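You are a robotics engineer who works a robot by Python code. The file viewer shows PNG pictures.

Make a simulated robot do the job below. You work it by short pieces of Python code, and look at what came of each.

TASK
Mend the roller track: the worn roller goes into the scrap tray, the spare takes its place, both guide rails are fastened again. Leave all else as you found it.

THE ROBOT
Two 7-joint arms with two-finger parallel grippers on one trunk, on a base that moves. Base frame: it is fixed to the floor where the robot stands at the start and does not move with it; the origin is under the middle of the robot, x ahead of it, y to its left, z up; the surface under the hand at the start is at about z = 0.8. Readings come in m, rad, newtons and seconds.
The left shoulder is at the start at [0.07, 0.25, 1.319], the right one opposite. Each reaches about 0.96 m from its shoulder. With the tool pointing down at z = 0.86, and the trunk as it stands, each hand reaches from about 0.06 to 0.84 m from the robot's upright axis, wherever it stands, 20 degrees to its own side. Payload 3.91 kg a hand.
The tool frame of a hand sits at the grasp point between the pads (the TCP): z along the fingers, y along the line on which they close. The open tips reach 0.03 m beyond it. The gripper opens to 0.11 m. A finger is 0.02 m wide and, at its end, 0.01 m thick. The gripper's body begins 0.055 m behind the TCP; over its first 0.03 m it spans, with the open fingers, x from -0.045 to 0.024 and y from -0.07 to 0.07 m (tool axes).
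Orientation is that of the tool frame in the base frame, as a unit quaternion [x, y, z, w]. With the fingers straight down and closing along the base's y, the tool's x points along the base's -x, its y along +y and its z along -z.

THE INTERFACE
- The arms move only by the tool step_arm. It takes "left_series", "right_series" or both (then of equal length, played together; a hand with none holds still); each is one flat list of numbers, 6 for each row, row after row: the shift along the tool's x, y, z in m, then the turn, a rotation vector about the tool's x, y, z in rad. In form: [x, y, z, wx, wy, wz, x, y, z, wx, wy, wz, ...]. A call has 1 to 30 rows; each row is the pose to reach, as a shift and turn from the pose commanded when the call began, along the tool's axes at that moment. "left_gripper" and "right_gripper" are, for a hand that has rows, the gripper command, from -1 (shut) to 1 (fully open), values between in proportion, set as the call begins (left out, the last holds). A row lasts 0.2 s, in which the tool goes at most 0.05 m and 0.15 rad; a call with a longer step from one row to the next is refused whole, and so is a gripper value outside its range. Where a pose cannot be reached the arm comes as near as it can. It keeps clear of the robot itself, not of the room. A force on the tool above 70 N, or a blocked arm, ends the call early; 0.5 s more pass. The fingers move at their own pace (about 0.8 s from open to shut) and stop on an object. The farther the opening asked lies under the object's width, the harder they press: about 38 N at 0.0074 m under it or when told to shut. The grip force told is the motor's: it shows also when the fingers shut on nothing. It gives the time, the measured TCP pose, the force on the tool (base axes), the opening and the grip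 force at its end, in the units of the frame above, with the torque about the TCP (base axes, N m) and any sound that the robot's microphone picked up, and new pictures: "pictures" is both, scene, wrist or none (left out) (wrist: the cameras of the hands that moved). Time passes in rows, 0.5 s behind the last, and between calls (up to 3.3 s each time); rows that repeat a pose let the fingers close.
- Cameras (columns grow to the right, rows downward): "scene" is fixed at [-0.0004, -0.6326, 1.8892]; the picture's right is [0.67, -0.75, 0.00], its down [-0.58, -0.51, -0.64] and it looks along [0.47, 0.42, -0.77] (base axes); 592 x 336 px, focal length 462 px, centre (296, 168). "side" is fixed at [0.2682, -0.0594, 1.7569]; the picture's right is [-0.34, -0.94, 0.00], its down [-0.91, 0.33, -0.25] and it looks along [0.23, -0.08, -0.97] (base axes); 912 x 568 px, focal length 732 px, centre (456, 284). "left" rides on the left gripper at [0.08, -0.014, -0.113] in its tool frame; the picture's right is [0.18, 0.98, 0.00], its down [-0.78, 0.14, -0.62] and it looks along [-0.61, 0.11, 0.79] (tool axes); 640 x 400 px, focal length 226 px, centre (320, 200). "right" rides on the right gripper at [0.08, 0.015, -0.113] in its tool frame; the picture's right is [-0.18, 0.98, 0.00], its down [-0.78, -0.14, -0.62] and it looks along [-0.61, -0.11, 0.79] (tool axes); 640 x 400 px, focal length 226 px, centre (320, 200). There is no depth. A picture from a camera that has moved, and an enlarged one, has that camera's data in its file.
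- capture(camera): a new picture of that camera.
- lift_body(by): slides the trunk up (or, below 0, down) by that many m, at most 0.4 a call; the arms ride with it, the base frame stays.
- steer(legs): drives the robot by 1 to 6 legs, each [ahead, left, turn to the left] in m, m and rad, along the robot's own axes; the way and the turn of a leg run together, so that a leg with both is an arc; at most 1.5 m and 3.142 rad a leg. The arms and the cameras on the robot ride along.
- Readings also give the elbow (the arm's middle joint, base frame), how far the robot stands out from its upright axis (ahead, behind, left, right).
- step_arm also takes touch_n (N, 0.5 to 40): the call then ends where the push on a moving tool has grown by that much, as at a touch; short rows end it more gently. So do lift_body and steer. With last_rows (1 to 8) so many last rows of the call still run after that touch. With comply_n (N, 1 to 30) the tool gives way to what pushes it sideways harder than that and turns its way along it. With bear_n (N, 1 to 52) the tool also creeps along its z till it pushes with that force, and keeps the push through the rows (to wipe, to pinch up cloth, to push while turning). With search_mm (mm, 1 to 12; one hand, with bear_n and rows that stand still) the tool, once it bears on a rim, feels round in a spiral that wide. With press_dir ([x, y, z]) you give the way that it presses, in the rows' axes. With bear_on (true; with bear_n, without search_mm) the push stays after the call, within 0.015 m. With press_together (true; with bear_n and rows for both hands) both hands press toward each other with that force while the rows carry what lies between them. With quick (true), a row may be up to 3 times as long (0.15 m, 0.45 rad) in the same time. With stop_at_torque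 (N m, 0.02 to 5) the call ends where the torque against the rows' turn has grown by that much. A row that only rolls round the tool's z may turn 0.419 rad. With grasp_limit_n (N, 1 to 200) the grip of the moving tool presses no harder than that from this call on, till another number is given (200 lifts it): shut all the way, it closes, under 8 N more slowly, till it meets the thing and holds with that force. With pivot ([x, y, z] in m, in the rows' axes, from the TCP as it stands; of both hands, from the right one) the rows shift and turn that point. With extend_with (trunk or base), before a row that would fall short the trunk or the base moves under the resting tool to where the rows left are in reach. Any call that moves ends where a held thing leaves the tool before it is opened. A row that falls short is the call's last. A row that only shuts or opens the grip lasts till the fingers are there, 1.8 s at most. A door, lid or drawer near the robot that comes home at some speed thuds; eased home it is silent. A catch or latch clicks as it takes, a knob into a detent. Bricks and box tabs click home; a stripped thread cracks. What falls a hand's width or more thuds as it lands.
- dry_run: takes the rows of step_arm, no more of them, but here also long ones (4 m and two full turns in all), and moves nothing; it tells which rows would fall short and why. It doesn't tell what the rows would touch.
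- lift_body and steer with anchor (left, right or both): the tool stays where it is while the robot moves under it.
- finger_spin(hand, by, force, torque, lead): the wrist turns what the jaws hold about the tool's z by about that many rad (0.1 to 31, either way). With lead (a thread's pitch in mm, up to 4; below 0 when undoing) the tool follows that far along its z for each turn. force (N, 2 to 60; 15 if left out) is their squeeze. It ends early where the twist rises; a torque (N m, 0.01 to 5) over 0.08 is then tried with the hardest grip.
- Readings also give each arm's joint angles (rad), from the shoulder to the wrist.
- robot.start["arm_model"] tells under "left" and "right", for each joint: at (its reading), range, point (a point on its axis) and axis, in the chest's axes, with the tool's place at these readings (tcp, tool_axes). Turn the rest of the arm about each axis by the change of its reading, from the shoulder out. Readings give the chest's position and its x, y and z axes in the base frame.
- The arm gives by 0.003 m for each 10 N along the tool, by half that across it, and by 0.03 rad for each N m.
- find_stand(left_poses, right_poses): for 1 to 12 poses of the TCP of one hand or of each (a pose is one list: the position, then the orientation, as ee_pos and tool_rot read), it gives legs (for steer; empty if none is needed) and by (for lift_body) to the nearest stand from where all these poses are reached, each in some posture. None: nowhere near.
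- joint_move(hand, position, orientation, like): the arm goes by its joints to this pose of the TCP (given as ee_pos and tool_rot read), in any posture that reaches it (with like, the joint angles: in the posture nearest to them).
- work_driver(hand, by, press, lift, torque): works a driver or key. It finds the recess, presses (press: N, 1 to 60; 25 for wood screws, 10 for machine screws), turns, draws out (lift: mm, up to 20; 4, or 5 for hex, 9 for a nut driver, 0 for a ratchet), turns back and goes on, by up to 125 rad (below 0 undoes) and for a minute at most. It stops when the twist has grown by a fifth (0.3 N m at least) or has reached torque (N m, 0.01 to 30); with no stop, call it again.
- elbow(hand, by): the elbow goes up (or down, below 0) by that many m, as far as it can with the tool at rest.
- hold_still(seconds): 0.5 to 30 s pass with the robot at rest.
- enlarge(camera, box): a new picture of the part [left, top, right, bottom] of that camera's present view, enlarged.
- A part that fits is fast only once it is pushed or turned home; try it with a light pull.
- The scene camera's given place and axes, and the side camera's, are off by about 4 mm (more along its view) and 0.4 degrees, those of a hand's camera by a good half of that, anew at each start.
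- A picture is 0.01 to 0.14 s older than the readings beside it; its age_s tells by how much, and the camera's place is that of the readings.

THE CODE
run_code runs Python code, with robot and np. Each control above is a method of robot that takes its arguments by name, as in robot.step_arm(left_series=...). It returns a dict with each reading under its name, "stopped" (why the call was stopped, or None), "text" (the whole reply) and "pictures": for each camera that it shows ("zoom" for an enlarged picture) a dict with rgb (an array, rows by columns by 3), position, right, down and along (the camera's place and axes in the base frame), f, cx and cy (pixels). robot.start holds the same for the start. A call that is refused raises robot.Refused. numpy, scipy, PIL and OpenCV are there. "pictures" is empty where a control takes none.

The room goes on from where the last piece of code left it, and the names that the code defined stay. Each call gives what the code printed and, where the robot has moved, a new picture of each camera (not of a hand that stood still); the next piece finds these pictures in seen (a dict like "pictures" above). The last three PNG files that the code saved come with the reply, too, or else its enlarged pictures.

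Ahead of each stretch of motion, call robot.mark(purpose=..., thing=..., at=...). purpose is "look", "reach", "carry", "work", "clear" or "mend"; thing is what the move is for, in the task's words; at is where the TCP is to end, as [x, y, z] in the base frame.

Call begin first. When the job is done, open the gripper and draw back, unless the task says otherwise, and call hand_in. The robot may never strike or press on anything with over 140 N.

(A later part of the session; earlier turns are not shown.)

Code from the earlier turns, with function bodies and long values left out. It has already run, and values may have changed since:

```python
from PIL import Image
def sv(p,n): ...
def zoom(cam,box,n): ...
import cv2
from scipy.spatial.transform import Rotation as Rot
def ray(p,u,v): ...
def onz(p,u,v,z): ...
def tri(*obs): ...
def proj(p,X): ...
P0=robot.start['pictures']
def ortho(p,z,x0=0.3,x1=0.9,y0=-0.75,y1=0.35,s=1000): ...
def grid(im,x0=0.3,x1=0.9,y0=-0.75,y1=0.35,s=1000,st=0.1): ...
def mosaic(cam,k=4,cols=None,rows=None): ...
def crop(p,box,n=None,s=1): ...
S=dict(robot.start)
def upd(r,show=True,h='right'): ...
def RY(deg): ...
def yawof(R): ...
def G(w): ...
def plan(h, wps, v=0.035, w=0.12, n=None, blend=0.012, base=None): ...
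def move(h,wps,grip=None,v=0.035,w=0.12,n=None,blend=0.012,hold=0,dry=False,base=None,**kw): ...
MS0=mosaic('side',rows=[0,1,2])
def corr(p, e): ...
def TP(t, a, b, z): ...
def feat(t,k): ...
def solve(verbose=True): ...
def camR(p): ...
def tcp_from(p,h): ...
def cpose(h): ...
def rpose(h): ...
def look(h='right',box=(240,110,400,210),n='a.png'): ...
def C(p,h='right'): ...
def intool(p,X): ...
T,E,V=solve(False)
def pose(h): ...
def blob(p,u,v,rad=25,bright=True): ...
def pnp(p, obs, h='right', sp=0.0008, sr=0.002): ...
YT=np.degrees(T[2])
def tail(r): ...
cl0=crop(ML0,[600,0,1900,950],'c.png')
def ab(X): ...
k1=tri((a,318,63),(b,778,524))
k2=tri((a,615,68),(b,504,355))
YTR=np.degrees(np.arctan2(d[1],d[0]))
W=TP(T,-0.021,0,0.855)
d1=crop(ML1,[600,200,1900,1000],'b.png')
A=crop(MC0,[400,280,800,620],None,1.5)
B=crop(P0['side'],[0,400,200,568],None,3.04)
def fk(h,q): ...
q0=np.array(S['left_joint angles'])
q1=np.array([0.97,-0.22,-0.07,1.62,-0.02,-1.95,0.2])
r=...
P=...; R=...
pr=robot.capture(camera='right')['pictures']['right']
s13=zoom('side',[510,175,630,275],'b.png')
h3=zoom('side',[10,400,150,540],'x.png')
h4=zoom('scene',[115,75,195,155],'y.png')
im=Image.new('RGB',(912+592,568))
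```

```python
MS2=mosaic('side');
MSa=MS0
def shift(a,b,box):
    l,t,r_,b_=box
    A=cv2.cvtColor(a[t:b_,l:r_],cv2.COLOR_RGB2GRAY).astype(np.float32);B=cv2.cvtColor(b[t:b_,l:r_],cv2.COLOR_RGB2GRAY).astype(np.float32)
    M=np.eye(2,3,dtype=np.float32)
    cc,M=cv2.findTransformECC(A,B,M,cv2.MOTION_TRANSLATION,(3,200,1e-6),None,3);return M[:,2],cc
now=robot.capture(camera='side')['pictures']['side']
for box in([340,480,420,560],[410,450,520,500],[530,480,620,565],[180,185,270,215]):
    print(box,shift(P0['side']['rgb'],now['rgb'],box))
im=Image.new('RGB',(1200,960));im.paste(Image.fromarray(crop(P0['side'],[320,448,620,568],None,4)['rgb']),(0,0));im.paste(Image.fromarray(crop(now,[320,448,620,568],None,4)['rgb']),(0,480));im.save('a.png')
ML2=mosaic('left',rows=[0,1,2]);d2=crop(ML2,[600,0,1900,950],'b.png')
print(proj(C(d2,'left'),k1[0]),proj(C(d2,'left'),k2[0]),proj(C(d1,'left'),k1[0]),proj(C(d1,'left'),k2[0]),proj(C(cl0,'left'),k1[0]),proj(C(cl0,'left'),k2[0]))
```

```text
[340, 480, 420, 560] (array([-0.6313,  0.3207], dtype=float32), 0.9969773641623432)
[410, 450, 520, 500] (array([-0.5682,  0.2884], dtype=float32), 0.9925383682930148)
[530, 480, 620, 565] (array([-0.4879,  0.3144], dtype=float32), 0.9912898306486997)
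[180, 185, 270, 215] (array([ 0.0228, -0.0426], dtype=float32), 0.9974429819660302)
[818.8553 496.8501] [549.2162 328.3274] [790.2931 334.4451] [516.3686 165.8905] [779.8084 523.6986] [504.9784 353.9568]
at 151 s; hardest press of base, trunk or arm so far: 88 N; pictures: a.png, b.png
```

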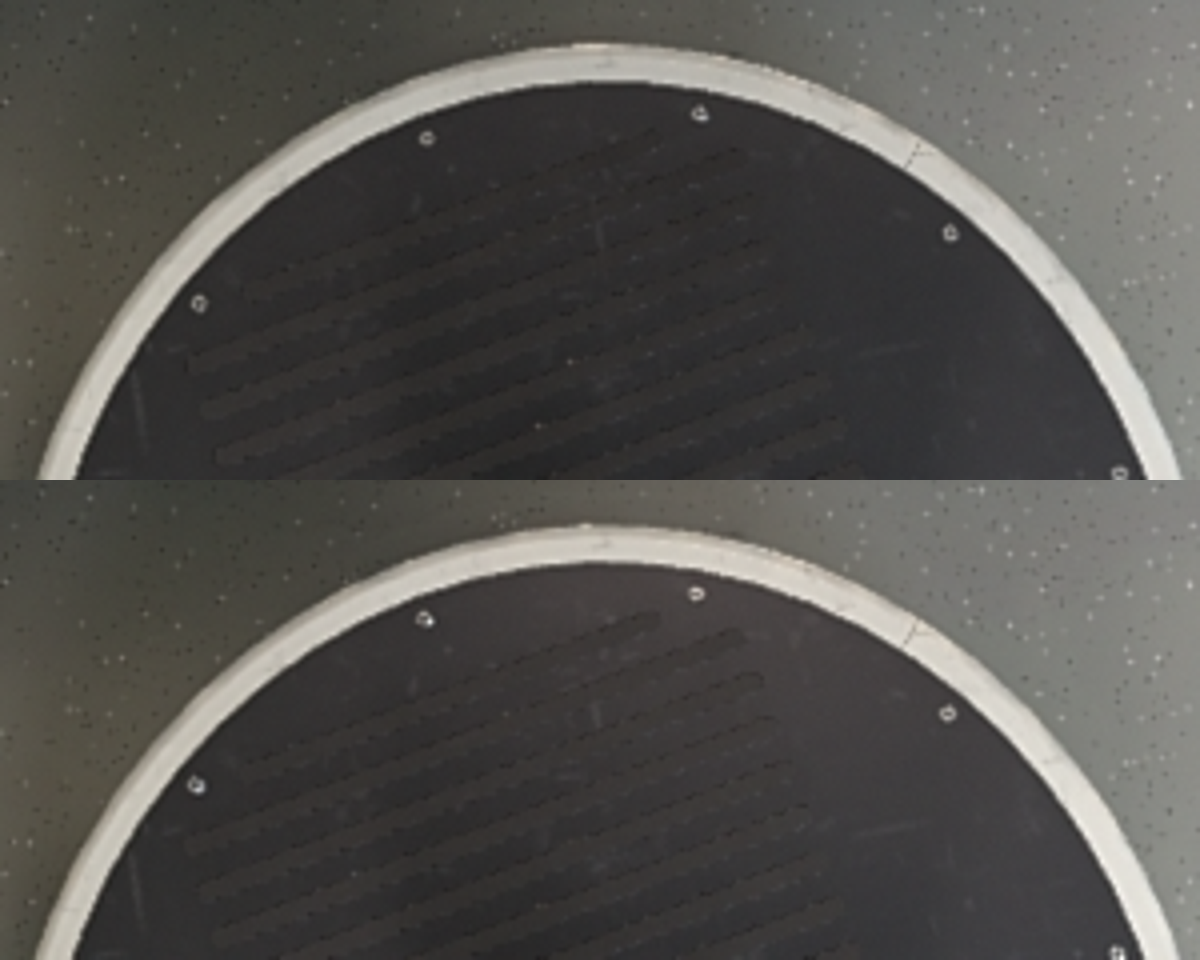

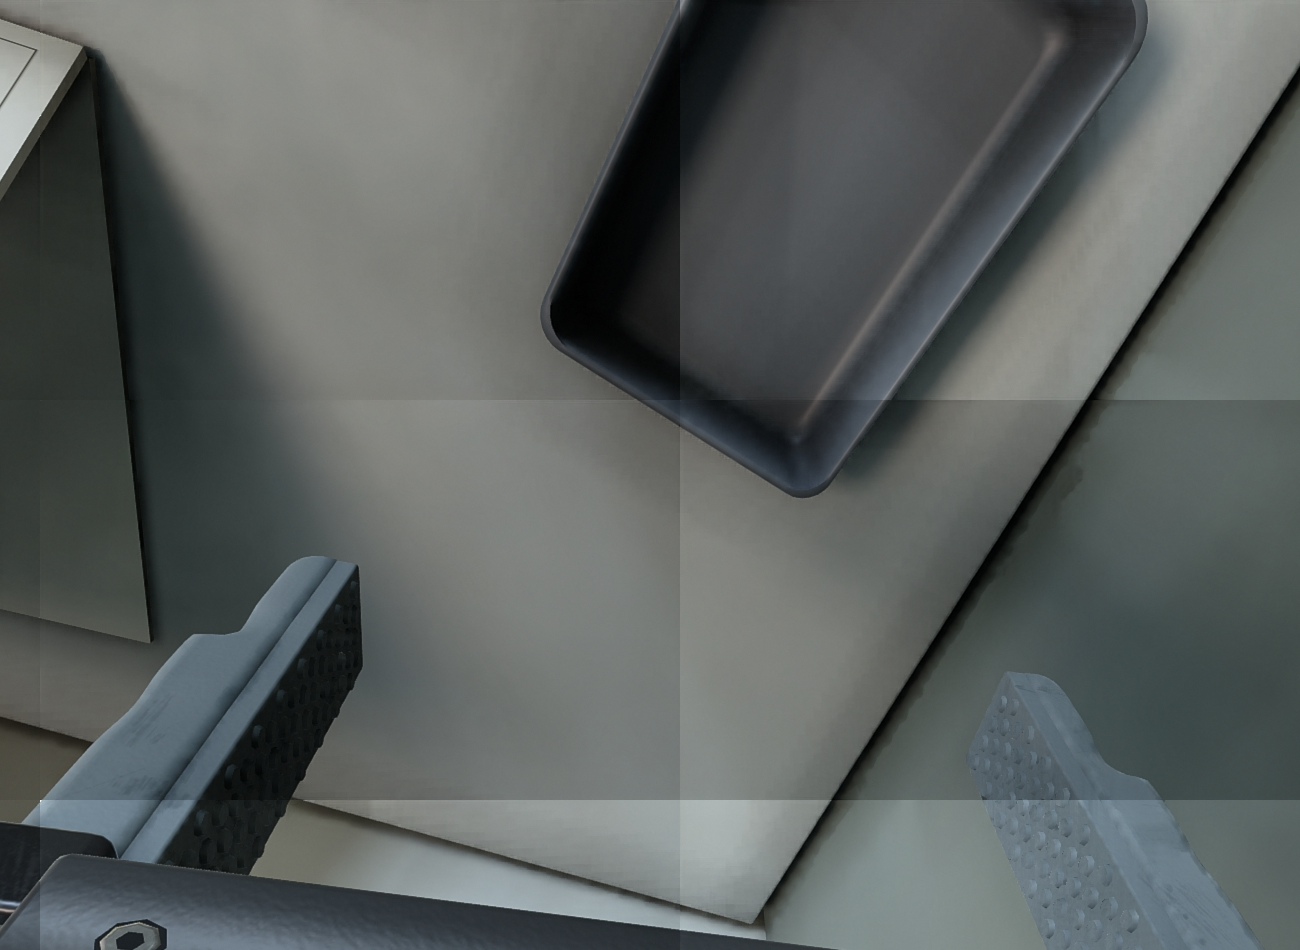

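```python
robot.mark(purpose='clear',thing='far guide rail',at=[0.44,-0.33,0.92])
p,R=pose('right')
r=move('right',[(p+[0,0,0.045],None),([0.44,-0.33,0.92],-75)],blend=0.008,grip=0.031)
robot.mark(purpose='mend',thing='left arm, away from the door handle',at=[0.70,0.037,1.016])
r=upd(robot.steer(legs=[[-0.01,-0.07,0]],touch_n=10),h=['left','right']);print(r['text'])
h1=zoom('side',[0,380,300,568],'a.png')
```

```text
right t 153.7 pos [0.4407, -0.328, 0.9211] yaw -75.05 z [-0.0016  0.0012] F [-0.3, 0.1, 0.0] T [0.02, 0.0, 0.02] gap 0.0314 gf 0.0 q [1.094, 1.157, -1.616, 2.07, -1.988, 1.248, -0.843] stopped None
left t 155.6 pos [0.696, 0.0358, 1.0152] yaw -0.58 z [ 0.03   -0.0041] F [-0.3, -0.3, 0.1] T [0.01, -0.01, -0.04] gap 0.1101 gf 0.0 q [0.803, -0.133, -0.195, 1.223, 0.054, -2.0, 0.246] stopped None
right t 155.6 pos [0.4307, -0.3974, 0.9199] yaw -75.05 z [-0.0032  0.0024] F [0.1, -0.5, -0.1] T [0.0, 0.02, -0.01] gap 0.0314 gf 0.0 q [1.094, 1.155, -1.616, 2.072, -1.988, 1.248, -0.843] stopped None
clock: 155.6
left_ee_pos: [0.696, 0.0358, 1.0152]
left_tool_rot: [0.005, 1.0, -0.002, 0.015]
left_contact_force: [-0.3, -0.3, 0.1]
left_ft_torque: [0.01, -0.01, -0.04]
left_finger_gap: 0.1101
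left_grasp_force: 0.0
left_joint angles: [0.803, -0.133, -0.195, 1.223, 0.054, -2.0, 0.246]
left_elbow: [0.3594, 0.1246, 1.0576]
right_ee_pos: [0.4307, -0.3974, 0.9199]
right_tool_rot: [0.609, 0.793, 0.0, -0.002]
right_contact_force: [0.1, -0.5, -0.1]
right_ft_torque: [0.0, 0.02, -0.01]
right_finger_gap: 0.0314
right_grasp_force: 0.0
right_joint angles: [1.094, 1.155, -1.616, 2.072, -1.988, 1.248, -0.843]
right_elbow: [0.2197, -0.6774, 1.2346]
trunk travel left (down, up): [-0.756, 0.184]
robot x, y, heading: [-0.011, -0.0699, 0.002]
stands out: [0.754, 0.29, 0.313, 0.685]
chest position: [-0.0061, -0.0731, 1.3209]
chest axes: [[1.0, 0.0015, -0.0039], [-0.0015, 1.0, 0.0028], [0.0039, -0.0028, 1.0]]
hardest press of base, trunk or arm so far: 88 N
stops so far: 2
at 156 s; hardest press of base, trunk or arm so far: 88 N; pictures: scene, right, left, side, a.png
```

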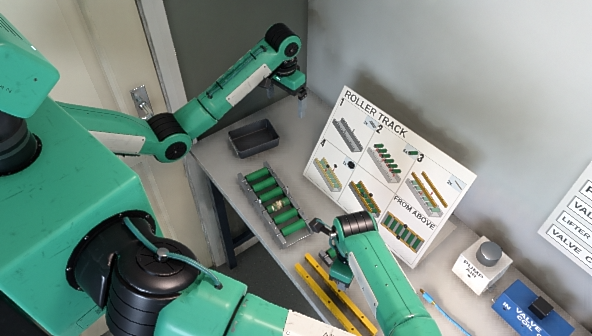

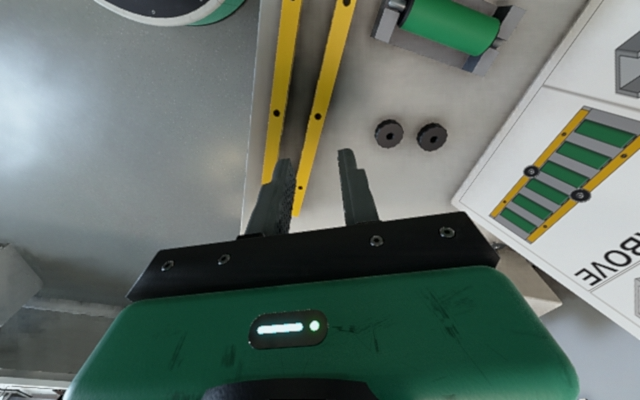

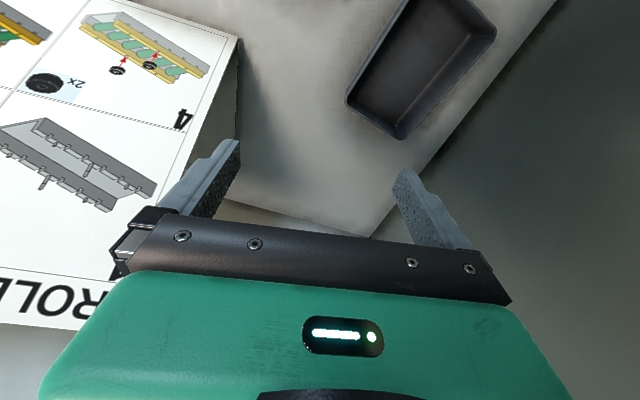

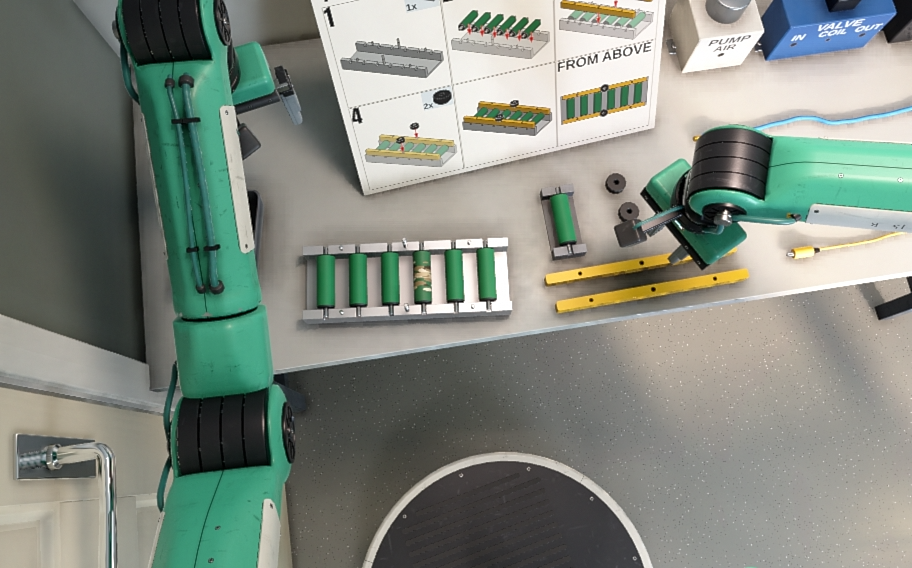

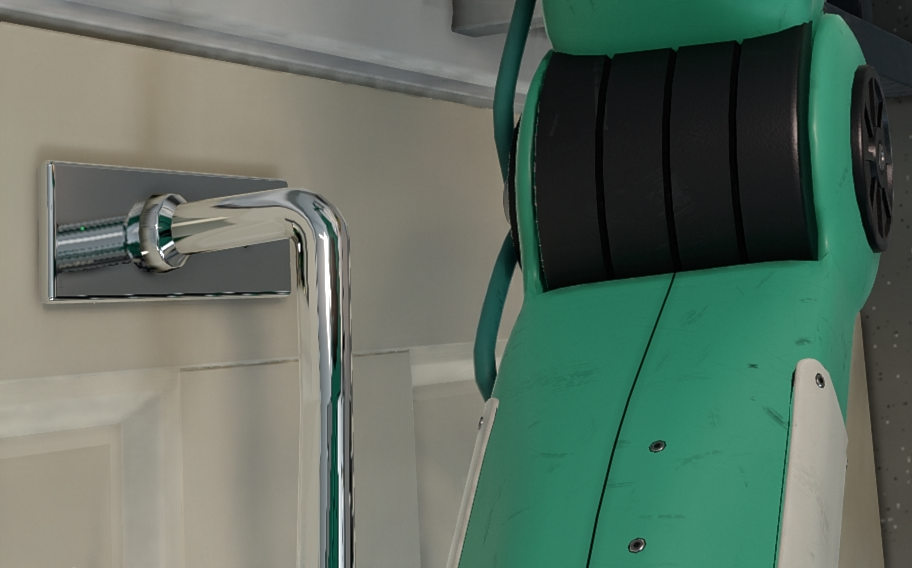

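```python
MR11=mosaic('right',rows=[0,1],cols=[1,2,3])
q0=np.array(S['left_joint angles'])
q1=np.array([1.05,-0.17,-0.04,1.58,-0.05,-1.88,0.2])
for s in np.linspace(0,1,5):
    P,R=fk('left',q0+s*(q1-q0));print(P[3],P[5],P[7],R.as_matrix()[:,2])
robot.mark(purpose='clear',thing='left arm, out of the way above the scrap tray',at=[float(x) for x in P[7]])
r=upd(robot.joint_move(hand='left',position=[float(x) for x in P[7]],orientation=[float(x) for x in R.as_quat()],like=[float(x) for x in q1]),h='left');print(r['text'])
def RT(yaw,tilt): return RY(yaw)*Rot.from_euler('x',-tilt,degrees=True)
print(RT(YTR,12).as_matrix()[:,2])
for tl in(0,10,15):
    move('right',[(W+[0,0,.04],YT),([0.64,0.126,0.89],RT(YTR,tl)),([0.64,0.126,0.84],RT(YTR,tl))],dry=True)
```

```text
[0.3571 0.1229 1.0606] [0.6866 0.0385 1.2075] [0.6927 0.0374 1.0176] [ 0.0317 -0.0062 -0.9995]
[0.3724 0.12   1.0799] [0.6784 0.0498 1.2766] [0.7181 0.0419 1.091 ] [ 0.2089 -0.0416 -0.9771]
[0.3864 0.1171 1.1001] [0.6618 0.063  1.342 ] [0.7339 0.0497 1.1667] [ 0.3795 -0.0702 -0.9225]
[0.3991 0.1142 1.121 ] [0.6375 0.0778 1.4023] [0.7398 0.0607 1.243 ] [ 0.5377 -0.0903 -0.8383]
[0.4104 0.1113 1.1427] [0.6065 0.0938 1.4566] [0.7355 0.0747 1.3183] [ 0.6785 -0.1009 -0.7277]
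left t 157.3 pos [0.7651, 0.0289, 1.22] yaw -0.60 z [ 0.5482 -0.0119] F [0.4, 0.5, 1.4] T [0.03, 0.03, 0.0] gap 0.1101 gf 0.0 q [1.147, 0.166, -0.661, 1.384, 0.476, -1.737, 0.607] stopped stopped (left hand): the arm was blocked (forearm on something outside); the commanded pose is now the measured one
clock: 157.3
left_ee_pos: [0.7651, 0.0289, 1.22]
left_tool_rot: [0.004, 0.958, -0.005, 0.286]
left_contact_force: [0.4, 0.5, 1.4]
left_ft_torque: [0.03, 0.03, 0.0]
left_finger_gap: 0.1101
left_grasp_force: 0.0
left_joint angles: [1.147, 0.166, -0.661, 1.384, 0.476, -1.737, 0.607]
left_elbow: [0.4253, 0.2368, 1.1705]
right_ee_pos: [0.4314, -0.3952, 0.9203]
right_tool_rot: [0.609, 0.793, 0.0, -0.001]
right_contact_force: [0.7, -0.2, 0.2]
right_ft_torque: [-0.02, 0.0, -0.01]
right_finger_gap: 0.0314
right_grasp_force: 0.1
right_joint angles: [1.094, 1.154, -1.616, 2.068, -1.988, 1.25, -0.843]
right_elbow: [0.2189, -0.6762, 1.2385]
the left forearm leant on something, up to 69 N
trunk travel left (down, up): [-0.755, 0.185]
robot x, y, heading: [-0.0109, -0.0695, 0.002]
stands out: [0.802, 0.29, 0.383, 0.684]
chest position: [-0.0064, -0.0713, 1.3203]
chest axes: [[1.0, 0.0019, -0.0031], [-0.0019, 1.0, 0.0021], [0.0031, -0.0021, 1.0]]
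hardest press of base, trunk or arm so far: 88 N
stops so far: 3
stopped (left hand): the arm was blocked (forearm on something outside); the commanded pose is now the measured one
[ 0.0725  0.1949 -0.9781]
20 right hand would fall short: row 18, 19, 20 (row 18: the arm would meet the robot's body; short by 0.014 m and 0.0 rad; the last pose is in reach with the trunk moved by -0.1 m; with extend_with the robot looks for a place from which the rows are in reach)
20 every row is in reach
20 every row is in reach
at 157 s; hardest press of base, trunk or arm so far: 88 N; pictures: scene, left, side, 312_zoom.png, 313_zoom.png, 314_zoom.png
```

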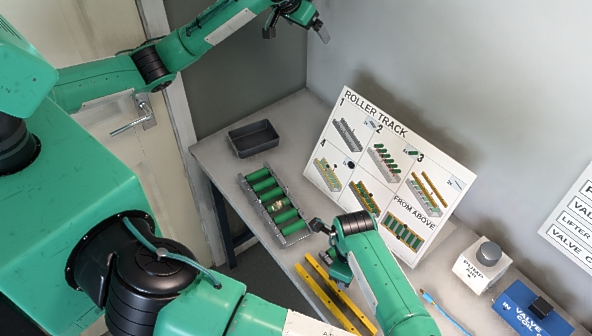

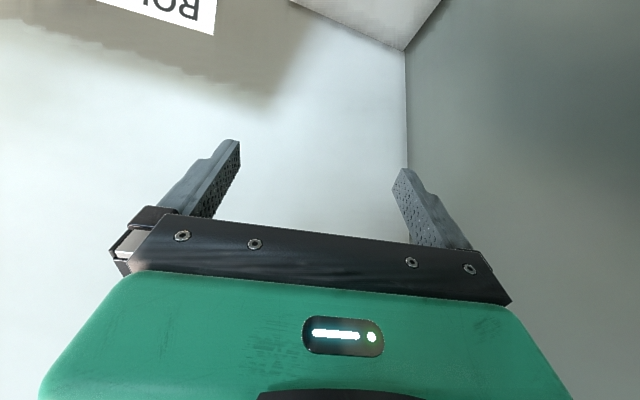

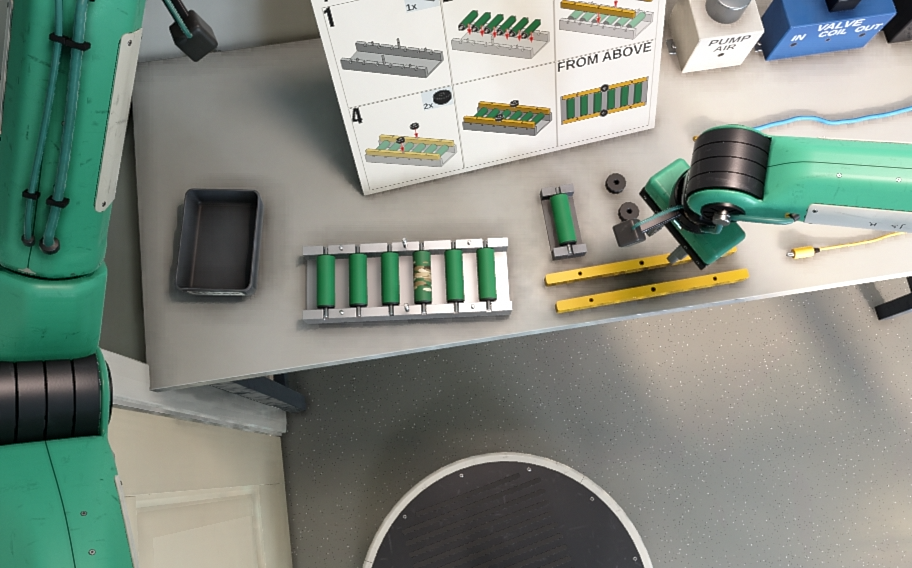

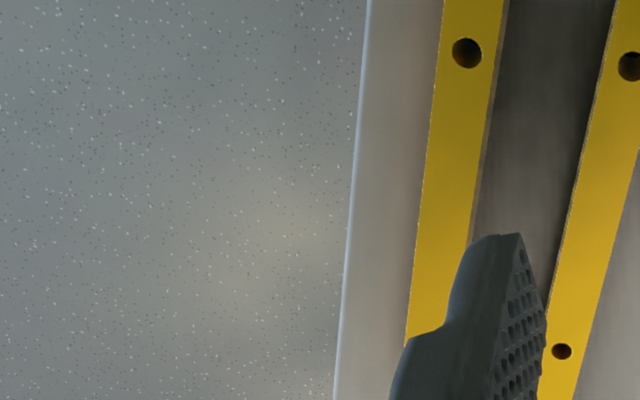

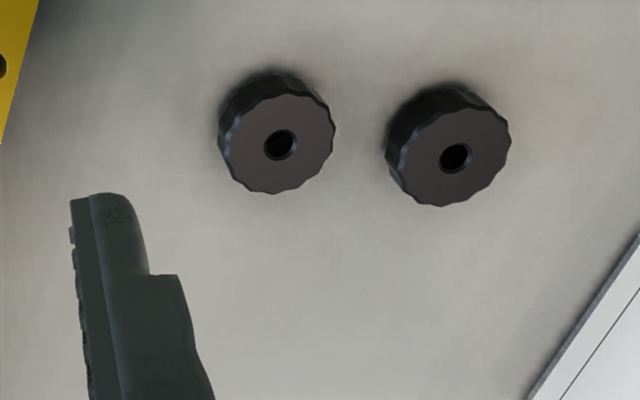

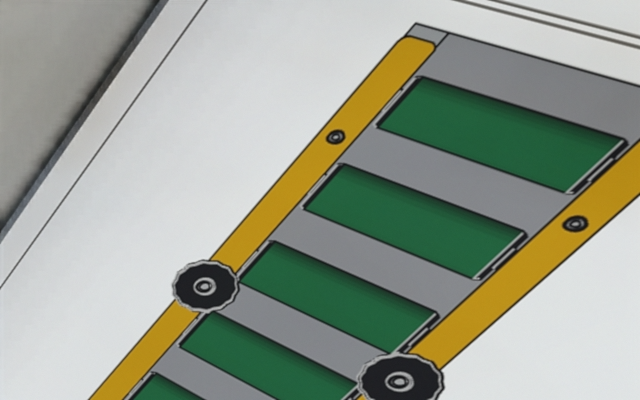

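```python
for tl in(15,20,25):
    move('right',[(W+[0,0.03,.04],YT),([0.637,0.127+.03,0.89],RT(YTR,tl)),([0.637,0.127+.03,0.835],RT(YTR,tl))],dry=True)
h4=zoom('scene',[90,10,250,150],'a.png')
```

```text
21 right hand would fall short: row 20, 21 (row 20: the arm would meet the robot's body; short by 0.009 m and 0.0 rad; the last pose is in reach with the trunk moved by -0.05 m; with extend_with the robot looks for a place from which the rows are in reach)
21 every row is in reach
21 every row is in reach
at 157 s; hardest press of base, trunk or arm so far: 88 N; pictures: scene, side, a.png
```

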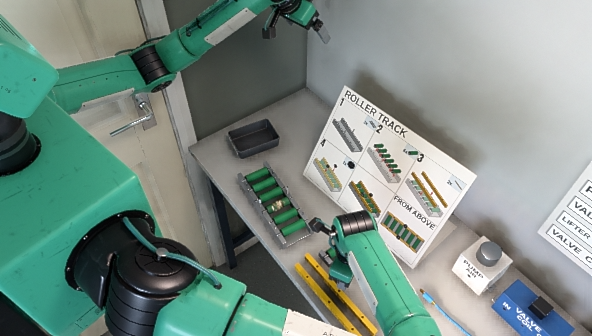

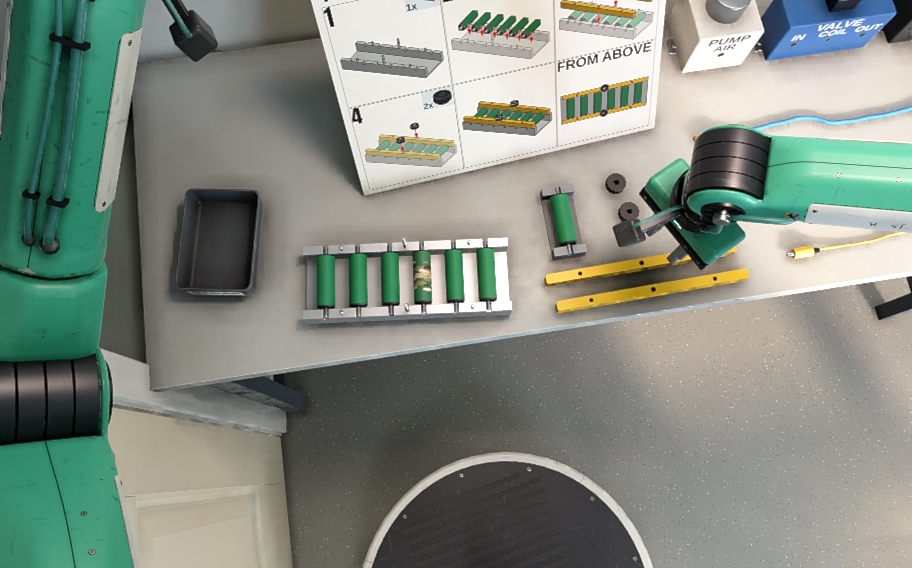

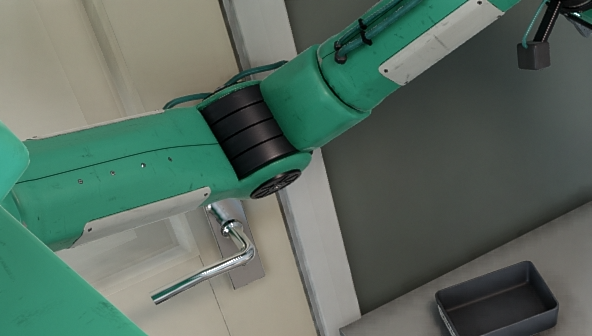

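```python
robot.mark(purpose='mend',thing='left arm, away from the door',at=[0.765,0.004,1.22])
r=upd(robot.steer(legs=[[0,-0.025,0]],touch_n=10),h=['left','right']);tail(r);print(S['left_elbow'],S['robot x, y, heading'])
if not r['stopped']:
    robot.mark(purpose='reach',thing='worn roller',at=list(W))
    r=move('right',[(W+[-.005,-0.03,0.075],YT-5),(W+[0,0,0.045],YT)],blend=0.01);tail(r);print(S['left_elbow'])
    MR12=mosaic('right',rows=[0,1,2]);c12=crop(MR12,[600,200,1900,1000],'b.png')
    for k in('studN','studF','pinNL','pinNR','pinFL','pinFR'): print(k,proj(C(c12),feat(T,k)))
```

```text
left t 158.9 pos [0.7671, 0.0023, 1.2186] yaw -0.71 z [ 0.5445 -0.0124] F [0.0, 0.6, 0.2] T [0.0, 0.02, -0.01] gap 0.1101 gf 0.0 q [1.148, 0.164, -0.661, 1.381, 0.475, -1.738, 0.607] stopped None
right t 158.9 pos [0.4325, -0.4227, 0.9203] yaw -75.05 z [-0.0016  0.0012] F [-0.2, 0.6, -1.1] T [-0.01, -0.02, -0.02] gap 0.0314 gf 0.1 q [1.094, 1.157, -1.616, 2.07, -1.988, 1.248, -0.845] stopped None
hardest press of base, trunk or arm so far: 88 N
stops so far: 3
[0.4284, 0.212, 1.1733] [-0.0099, -0.0936, 0.004]
right t 162.2 pos [0.5074, -0.1041, 0.9001] yaw -17.36 z [ 0.0033 -0.0046] F [-0.1, -0.5, -0.2] T [-0.03, 0.0, -0.01] gap 0.0314 gf 0.0 q [1.189, 0.333, -1.691, 1.653, -1.967, 1.367, -1.452] stopped None
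hardest press of base, trunk or arm so far: 88 N
stops so far: 3
[0.4284, 0.212, 1.1733]
studN [746.4621 181.451 ]
studF [804.2693 613.5332]
pinNL [1263.8023   42.5683]
pinNR [280.0984 243.165 ]
pinFL [1181.0847  497.5968]
pinFR [444.2095 607.2923]
at 162 s; hardest press of base, trunk or arm so far: 88 N; pictures: scene, right, left, side, b.png
```

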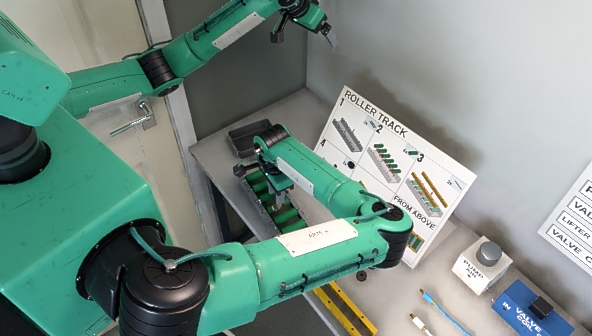

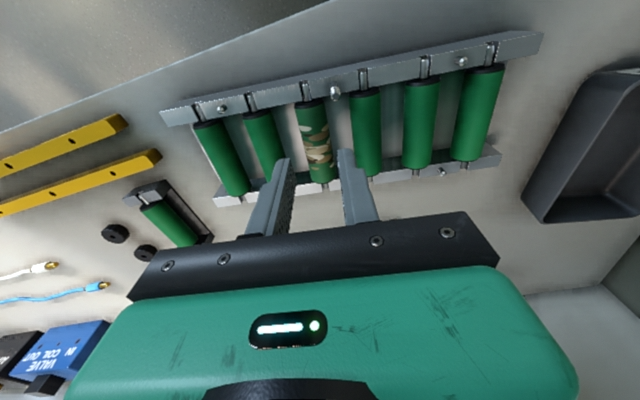

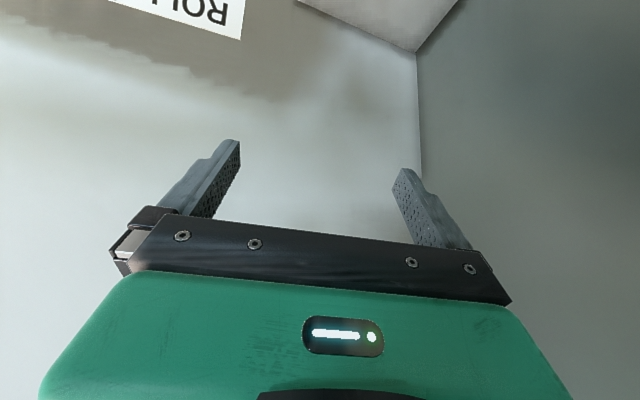

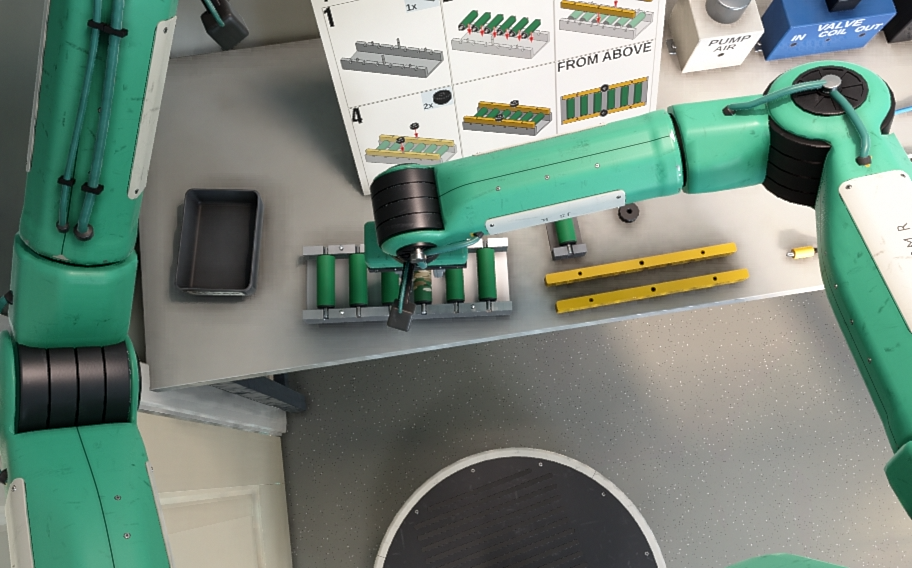

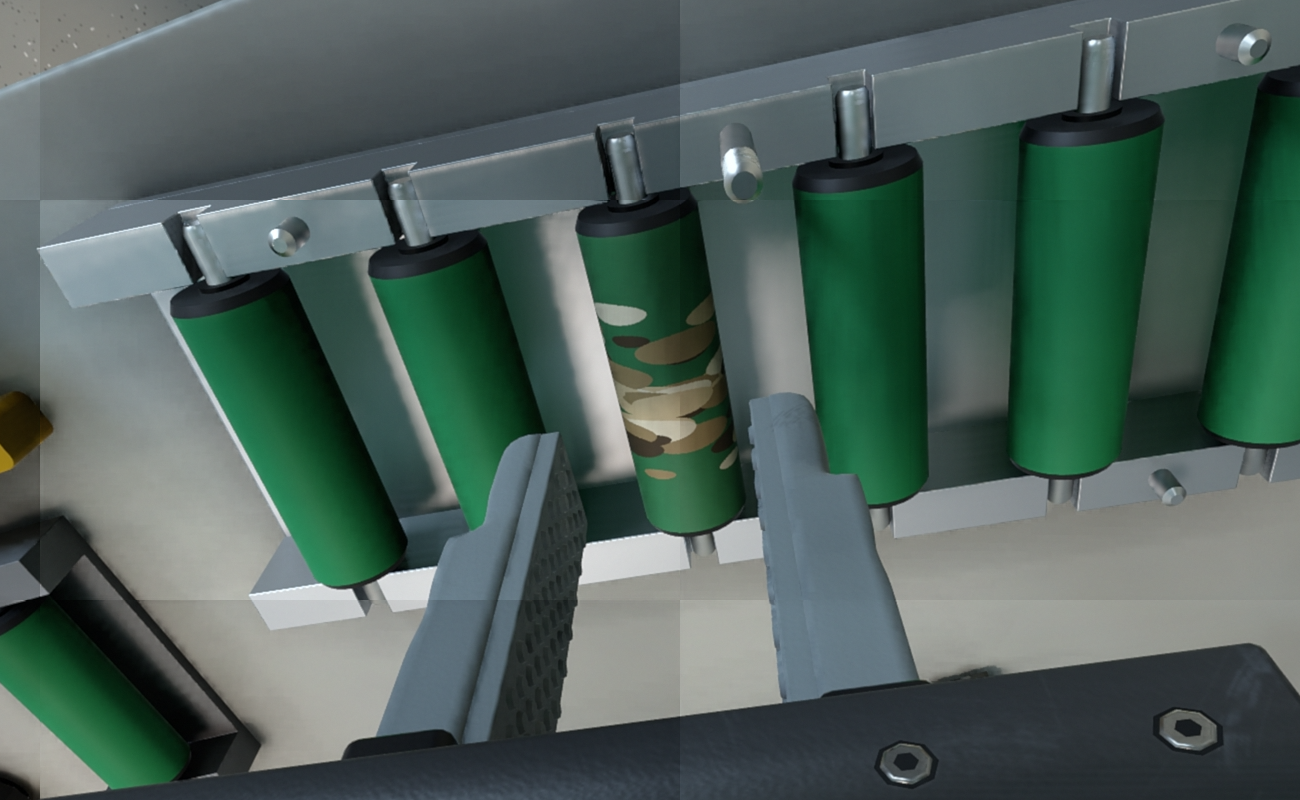

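```python
t,R,fx12=pnp(c12,[(c12,'studN',744,184.5),(c12,'pinNL',1257.5,46.5),(c12,'pinNR',281.5,243),(c12,'pinFL',1176.5,496)],sp=0.002,sr=0.003)
W=TP(T,-0.021,0,0.856)
r=move('right',[(W+[0,0,0.025],YT),(W,YT)],v=0.006,blend=.004,base=(t,R),touch_n=5)
l13=look(box=(200,60,440,210))
```

```text
pnp [ 0.5063 -0.1029  0.9011] yaw -17.37 [ 0.0038 -0.0056] e [-0.0005  0.0006  0.0013 -0.0016 -0.0024  0.0009] res [ 0.3 -1.  -0.1 -0.5  0.2  0.9 -0.5  1. ]
right t 164.7 pos [0.508, -0.1048, 0.8547] yaw -16.91 z [-0.0031  0.0065] F [0.2, -0.3, 0.1] T [-0.03, -0.02, -0.01] gap 0.0314 gf 0.1 q [1.131, 0.314, -1.721, 1.571, -2.002, 1.299, -1.497] stopped None
cam-tcp [ 0.5091 -0.1045  0.8545] yaw -16.99 [-0.0053  0.0037]
at 165 s; hardest press of base, trunk or arm so far: 88 N; pictures: scene, right, side, a.png
```

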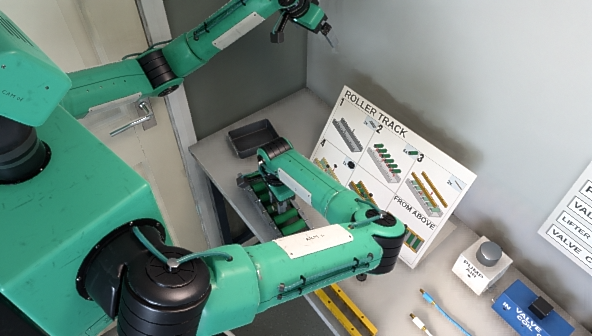

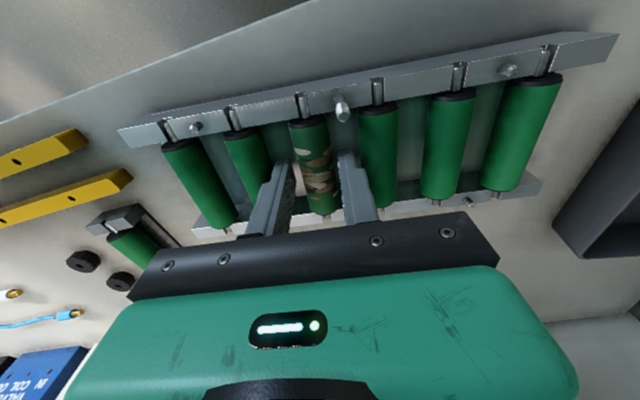

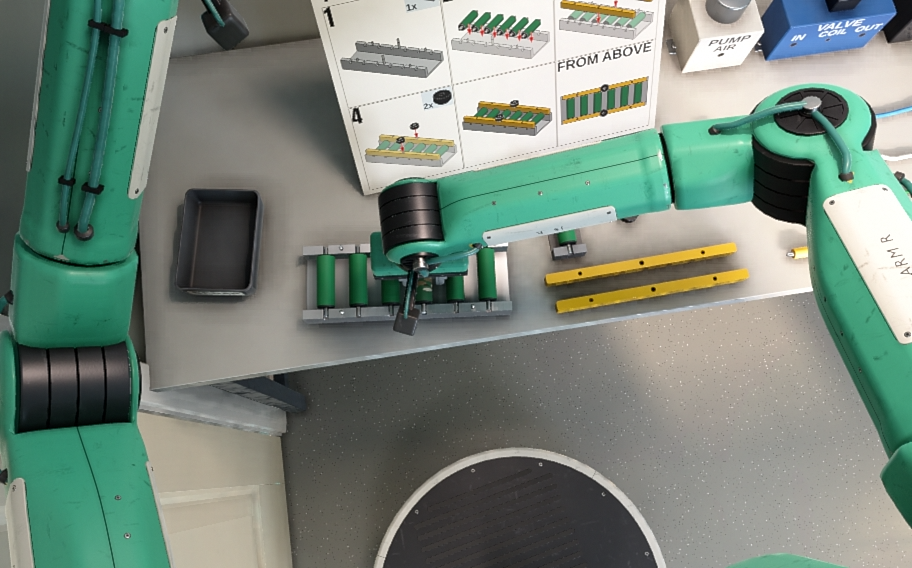

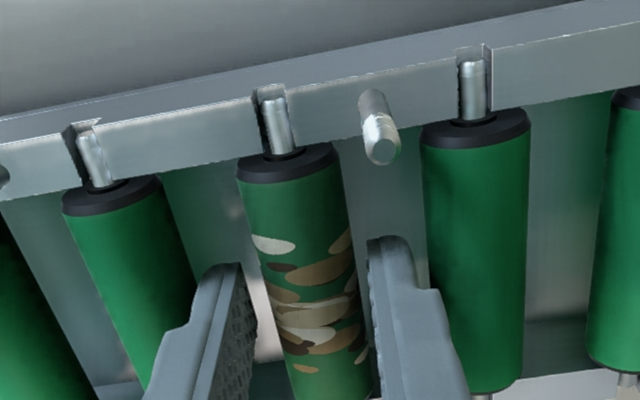

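```python
r=upd(robot.step_arm(right_series=[0]*6,right_gripper=-1,grasp_limit_n=20))
MR13=mosaic('right',rows=[0,1,2])
Rt=RT(YTR,21);TR=np.array([0.640,0.133,0.815])-Rt.apply([0,0,0.022]);print(TR)
robot.mark(purpose='carry',thing='worn roller',at=list(TR))
p,R=pose('right')
r=move('right',[(p+[0,0,0.02],None)],v=0.005,touch_n=8)
wp=[(p+[0,0,0.065],None),(TR+[-0.01,-0.02,0.072],Rt),(TR+[0,0,0.05],Rt),(TR+[0,0,0.016],Rt)]
move('right',wp+[(TR,Rt)],dry=True,blend=.006)
l14=look(box=(200,60,440,210))
```

```text
right t 165.7 pos [0.5093, -0.1044, 0.8541] yaw -16.91 z [-0.004   0.0006] F [-0.2, 1.6, 0.5] T [0.0, 0.07, 0.0] gap 0.0232 gf 18.5 q [1.131, 0.312, -1.723, 1.569, -2.004, 1.3, -1.496] stopped None
[0.6373 0.1256 0.8355]
right t 167.5 pos [0.5085, -0.1041, 0.8752] yaw -16.91 z [-0.0023 -0.0017] F [0.0, 0.6, -0.4] T [-0.02, -0.04, -0.01] gap 0.0232 gf 18.7 q [1.159, 0.323, -1.71, 1.607, -1.986, 1.33, -1.48] stopped None
13 every row is in reach
cam-tcp [ 0.5085 -0.1043  0.8755] yaw -16.95 [-0.0025 -0.    ]
at 168 s; hardest press of base, trunk or arm so far: 88 N; pictures: scene, right, side, a.png
```

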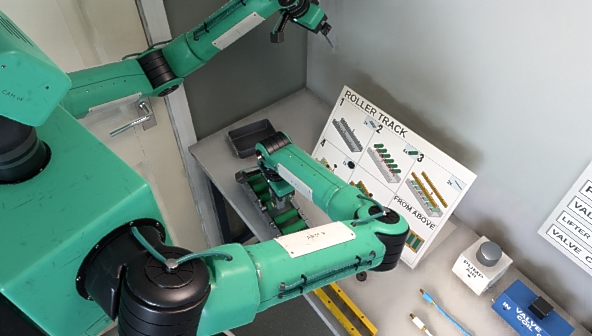

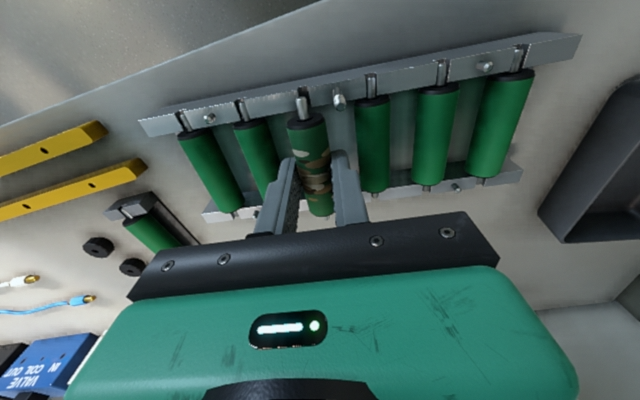

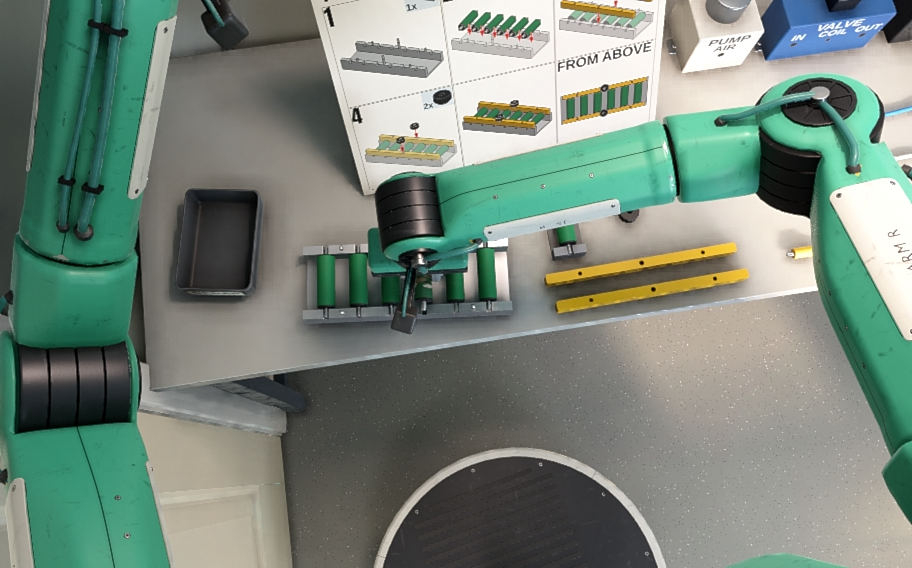

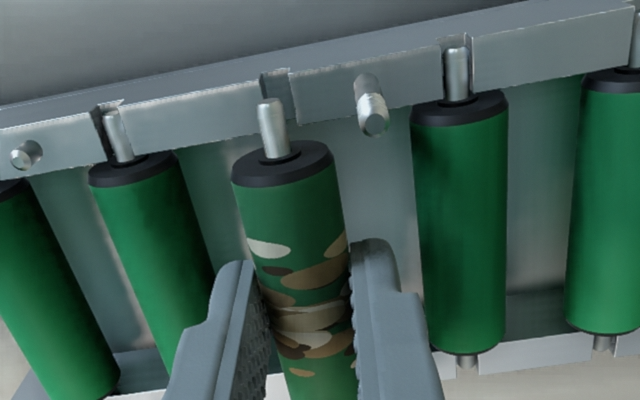

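```python
r=move('right',wp,v=0.028,blend=.006);tail(r);print(S['left_elbow'],S['right_elbow'],S['trunk travel left (down, up)'])
if not r['stopped']:
    r=move('right',[(TR+[0,0,-0.004],Rt)],v=0.003,touch_n=2.5);tail(r)
```

```text
right t 171.5 pos [0.6364, 0.124, 0.851] yaw -20.34 z [0.1284 0.3364] F [0.1, -0.3, 0.2] T [0.04, 0.02, 0.0] gap 0.0232 gf 19.1 q [1.077, -0.246, -1.552, 0.688, -1.899, 0.934, -1.84] stopped None
hardest press of base, trunk or arm so far: 88 N
stops so far: 3
[0.4284, 0.212, 1.1733] [0.3987, -0.2303, 1.1385] [-0.756, 0.184]
right t 173.5 pos [0.6373, 0.1269, 0.8398] yaw -20.37 z [0.1267 0.3385] F [0.5, -0.8, -1.0] T [-0.01, -0.02, 0.03] gap 0.0232 gf 18.5 q [1.063, -0.269, -1.552, 0.635, -1.892, 0.916, -1.869] stopped stopped in row 8 (right hand): the force on the tool changed by as much as was asked; the commanded pose now lies on the row's line, as far along as the tool got
hardest press of base, trunk or arm so far: 88 N
stops so far: 3
stopped in row 8 (right hand): the force on the tool changed by as much as was asked; the commanded pose now lies on the row's line, as far along as the tool got
at 174 s; hardest press of base, trunk or arm so far: 88 N; pictures: scene, right, side
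```

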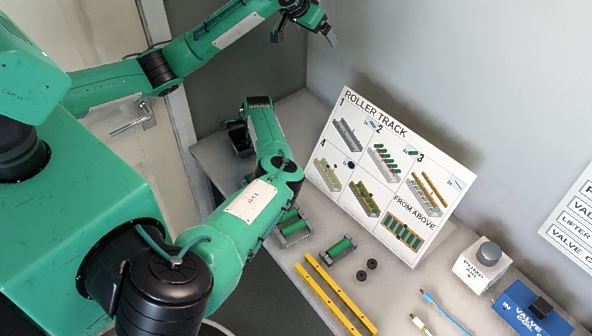

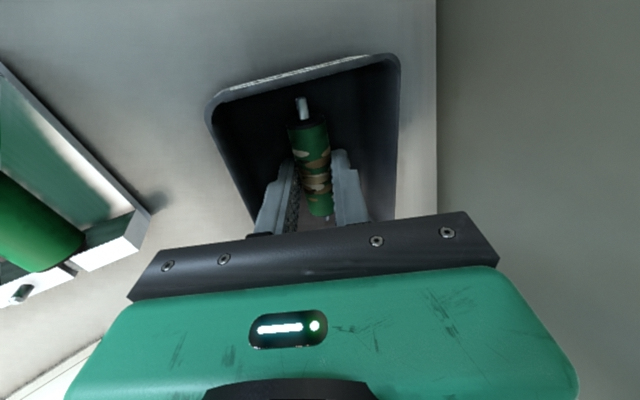

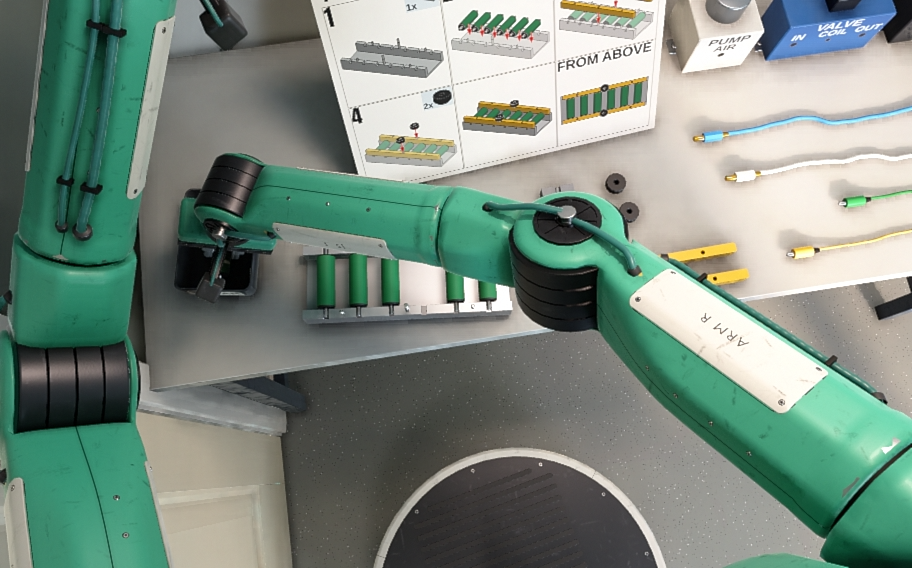

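```python
p,R=pose('right')
robot.mark(purpose='clear',thing='worn roller',at=list(p+[0,-0.02,0.07]))
r=move('right',[(p+[0,0,0.002],None)],n=2,hold=1,grip=0.034)
SP=np.array([0.5213,-0.3097,0.841]);YS=-11.1
robot.mark(purpose='reach',thing='spare roller',at=list(SP))
r=move('right',[(p+[-0.005,-0.014,0.055],None),([0.60,0.06,0.925],RT(YTR,16)),(SP+[0,0.02,0.085],YS),(SP+[0,0,0.04],YS)],v=0.03,blend=.008);tail(r);print(S['left_elbow'],S['right_elbow'])
l15=look(box=(220,70,420,195))
print(proj(C(l15),[0.478,-0.2791,0.8235]),proj(C(l15),[0.4694,-0.3221,0.8235]),proj(C(l15),[0.5732,-0.2976,0.8235]))
st2=zoom('side',[160,175,280,310],'b.png')
```

```text
right t 174.5 pos [0.6369, 0.1279, 0.8419] yaw -20.55 z [0.1234 0.3394] F [-0.1, 0.7, 2.1] T [-0.01, 0.01, -0.03] gap 0.0337 gf 0.0 q [1.065, -0.272, -1.548, 0.63, -1.885, 0.922, -1.876] stopped None
right t 179.7 pos [0.5238, -0.3107, 0.8793] yaw -10.90 z [0.0022 0.0018] F [-0.1, 0.4, 0.2] T [0.01, -0.01, 0.01] gap 0.0341 gf 0.0 q [1.194, 0.77, -1.733, 1.763, -1.943, 1.213, -1.868] stopped None
hardest press of base, trunk or arm so far: 88 N
stops so far: 3
[0.4284, 0.2099, 1.1746] [0.3386, -0.608, 1.2096]
cam-tcp [ 0.5222 -0.3117  0.8798] yaw -10.86 [0.0014 0.0009]
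[375.5958  17.7747] [170.9819  57.9132] [419.845  390.7047]
at 180 s; hardest press of base, trunk or arm so far: 88 N; pictures: scene, right, side, a.png, b.png
```

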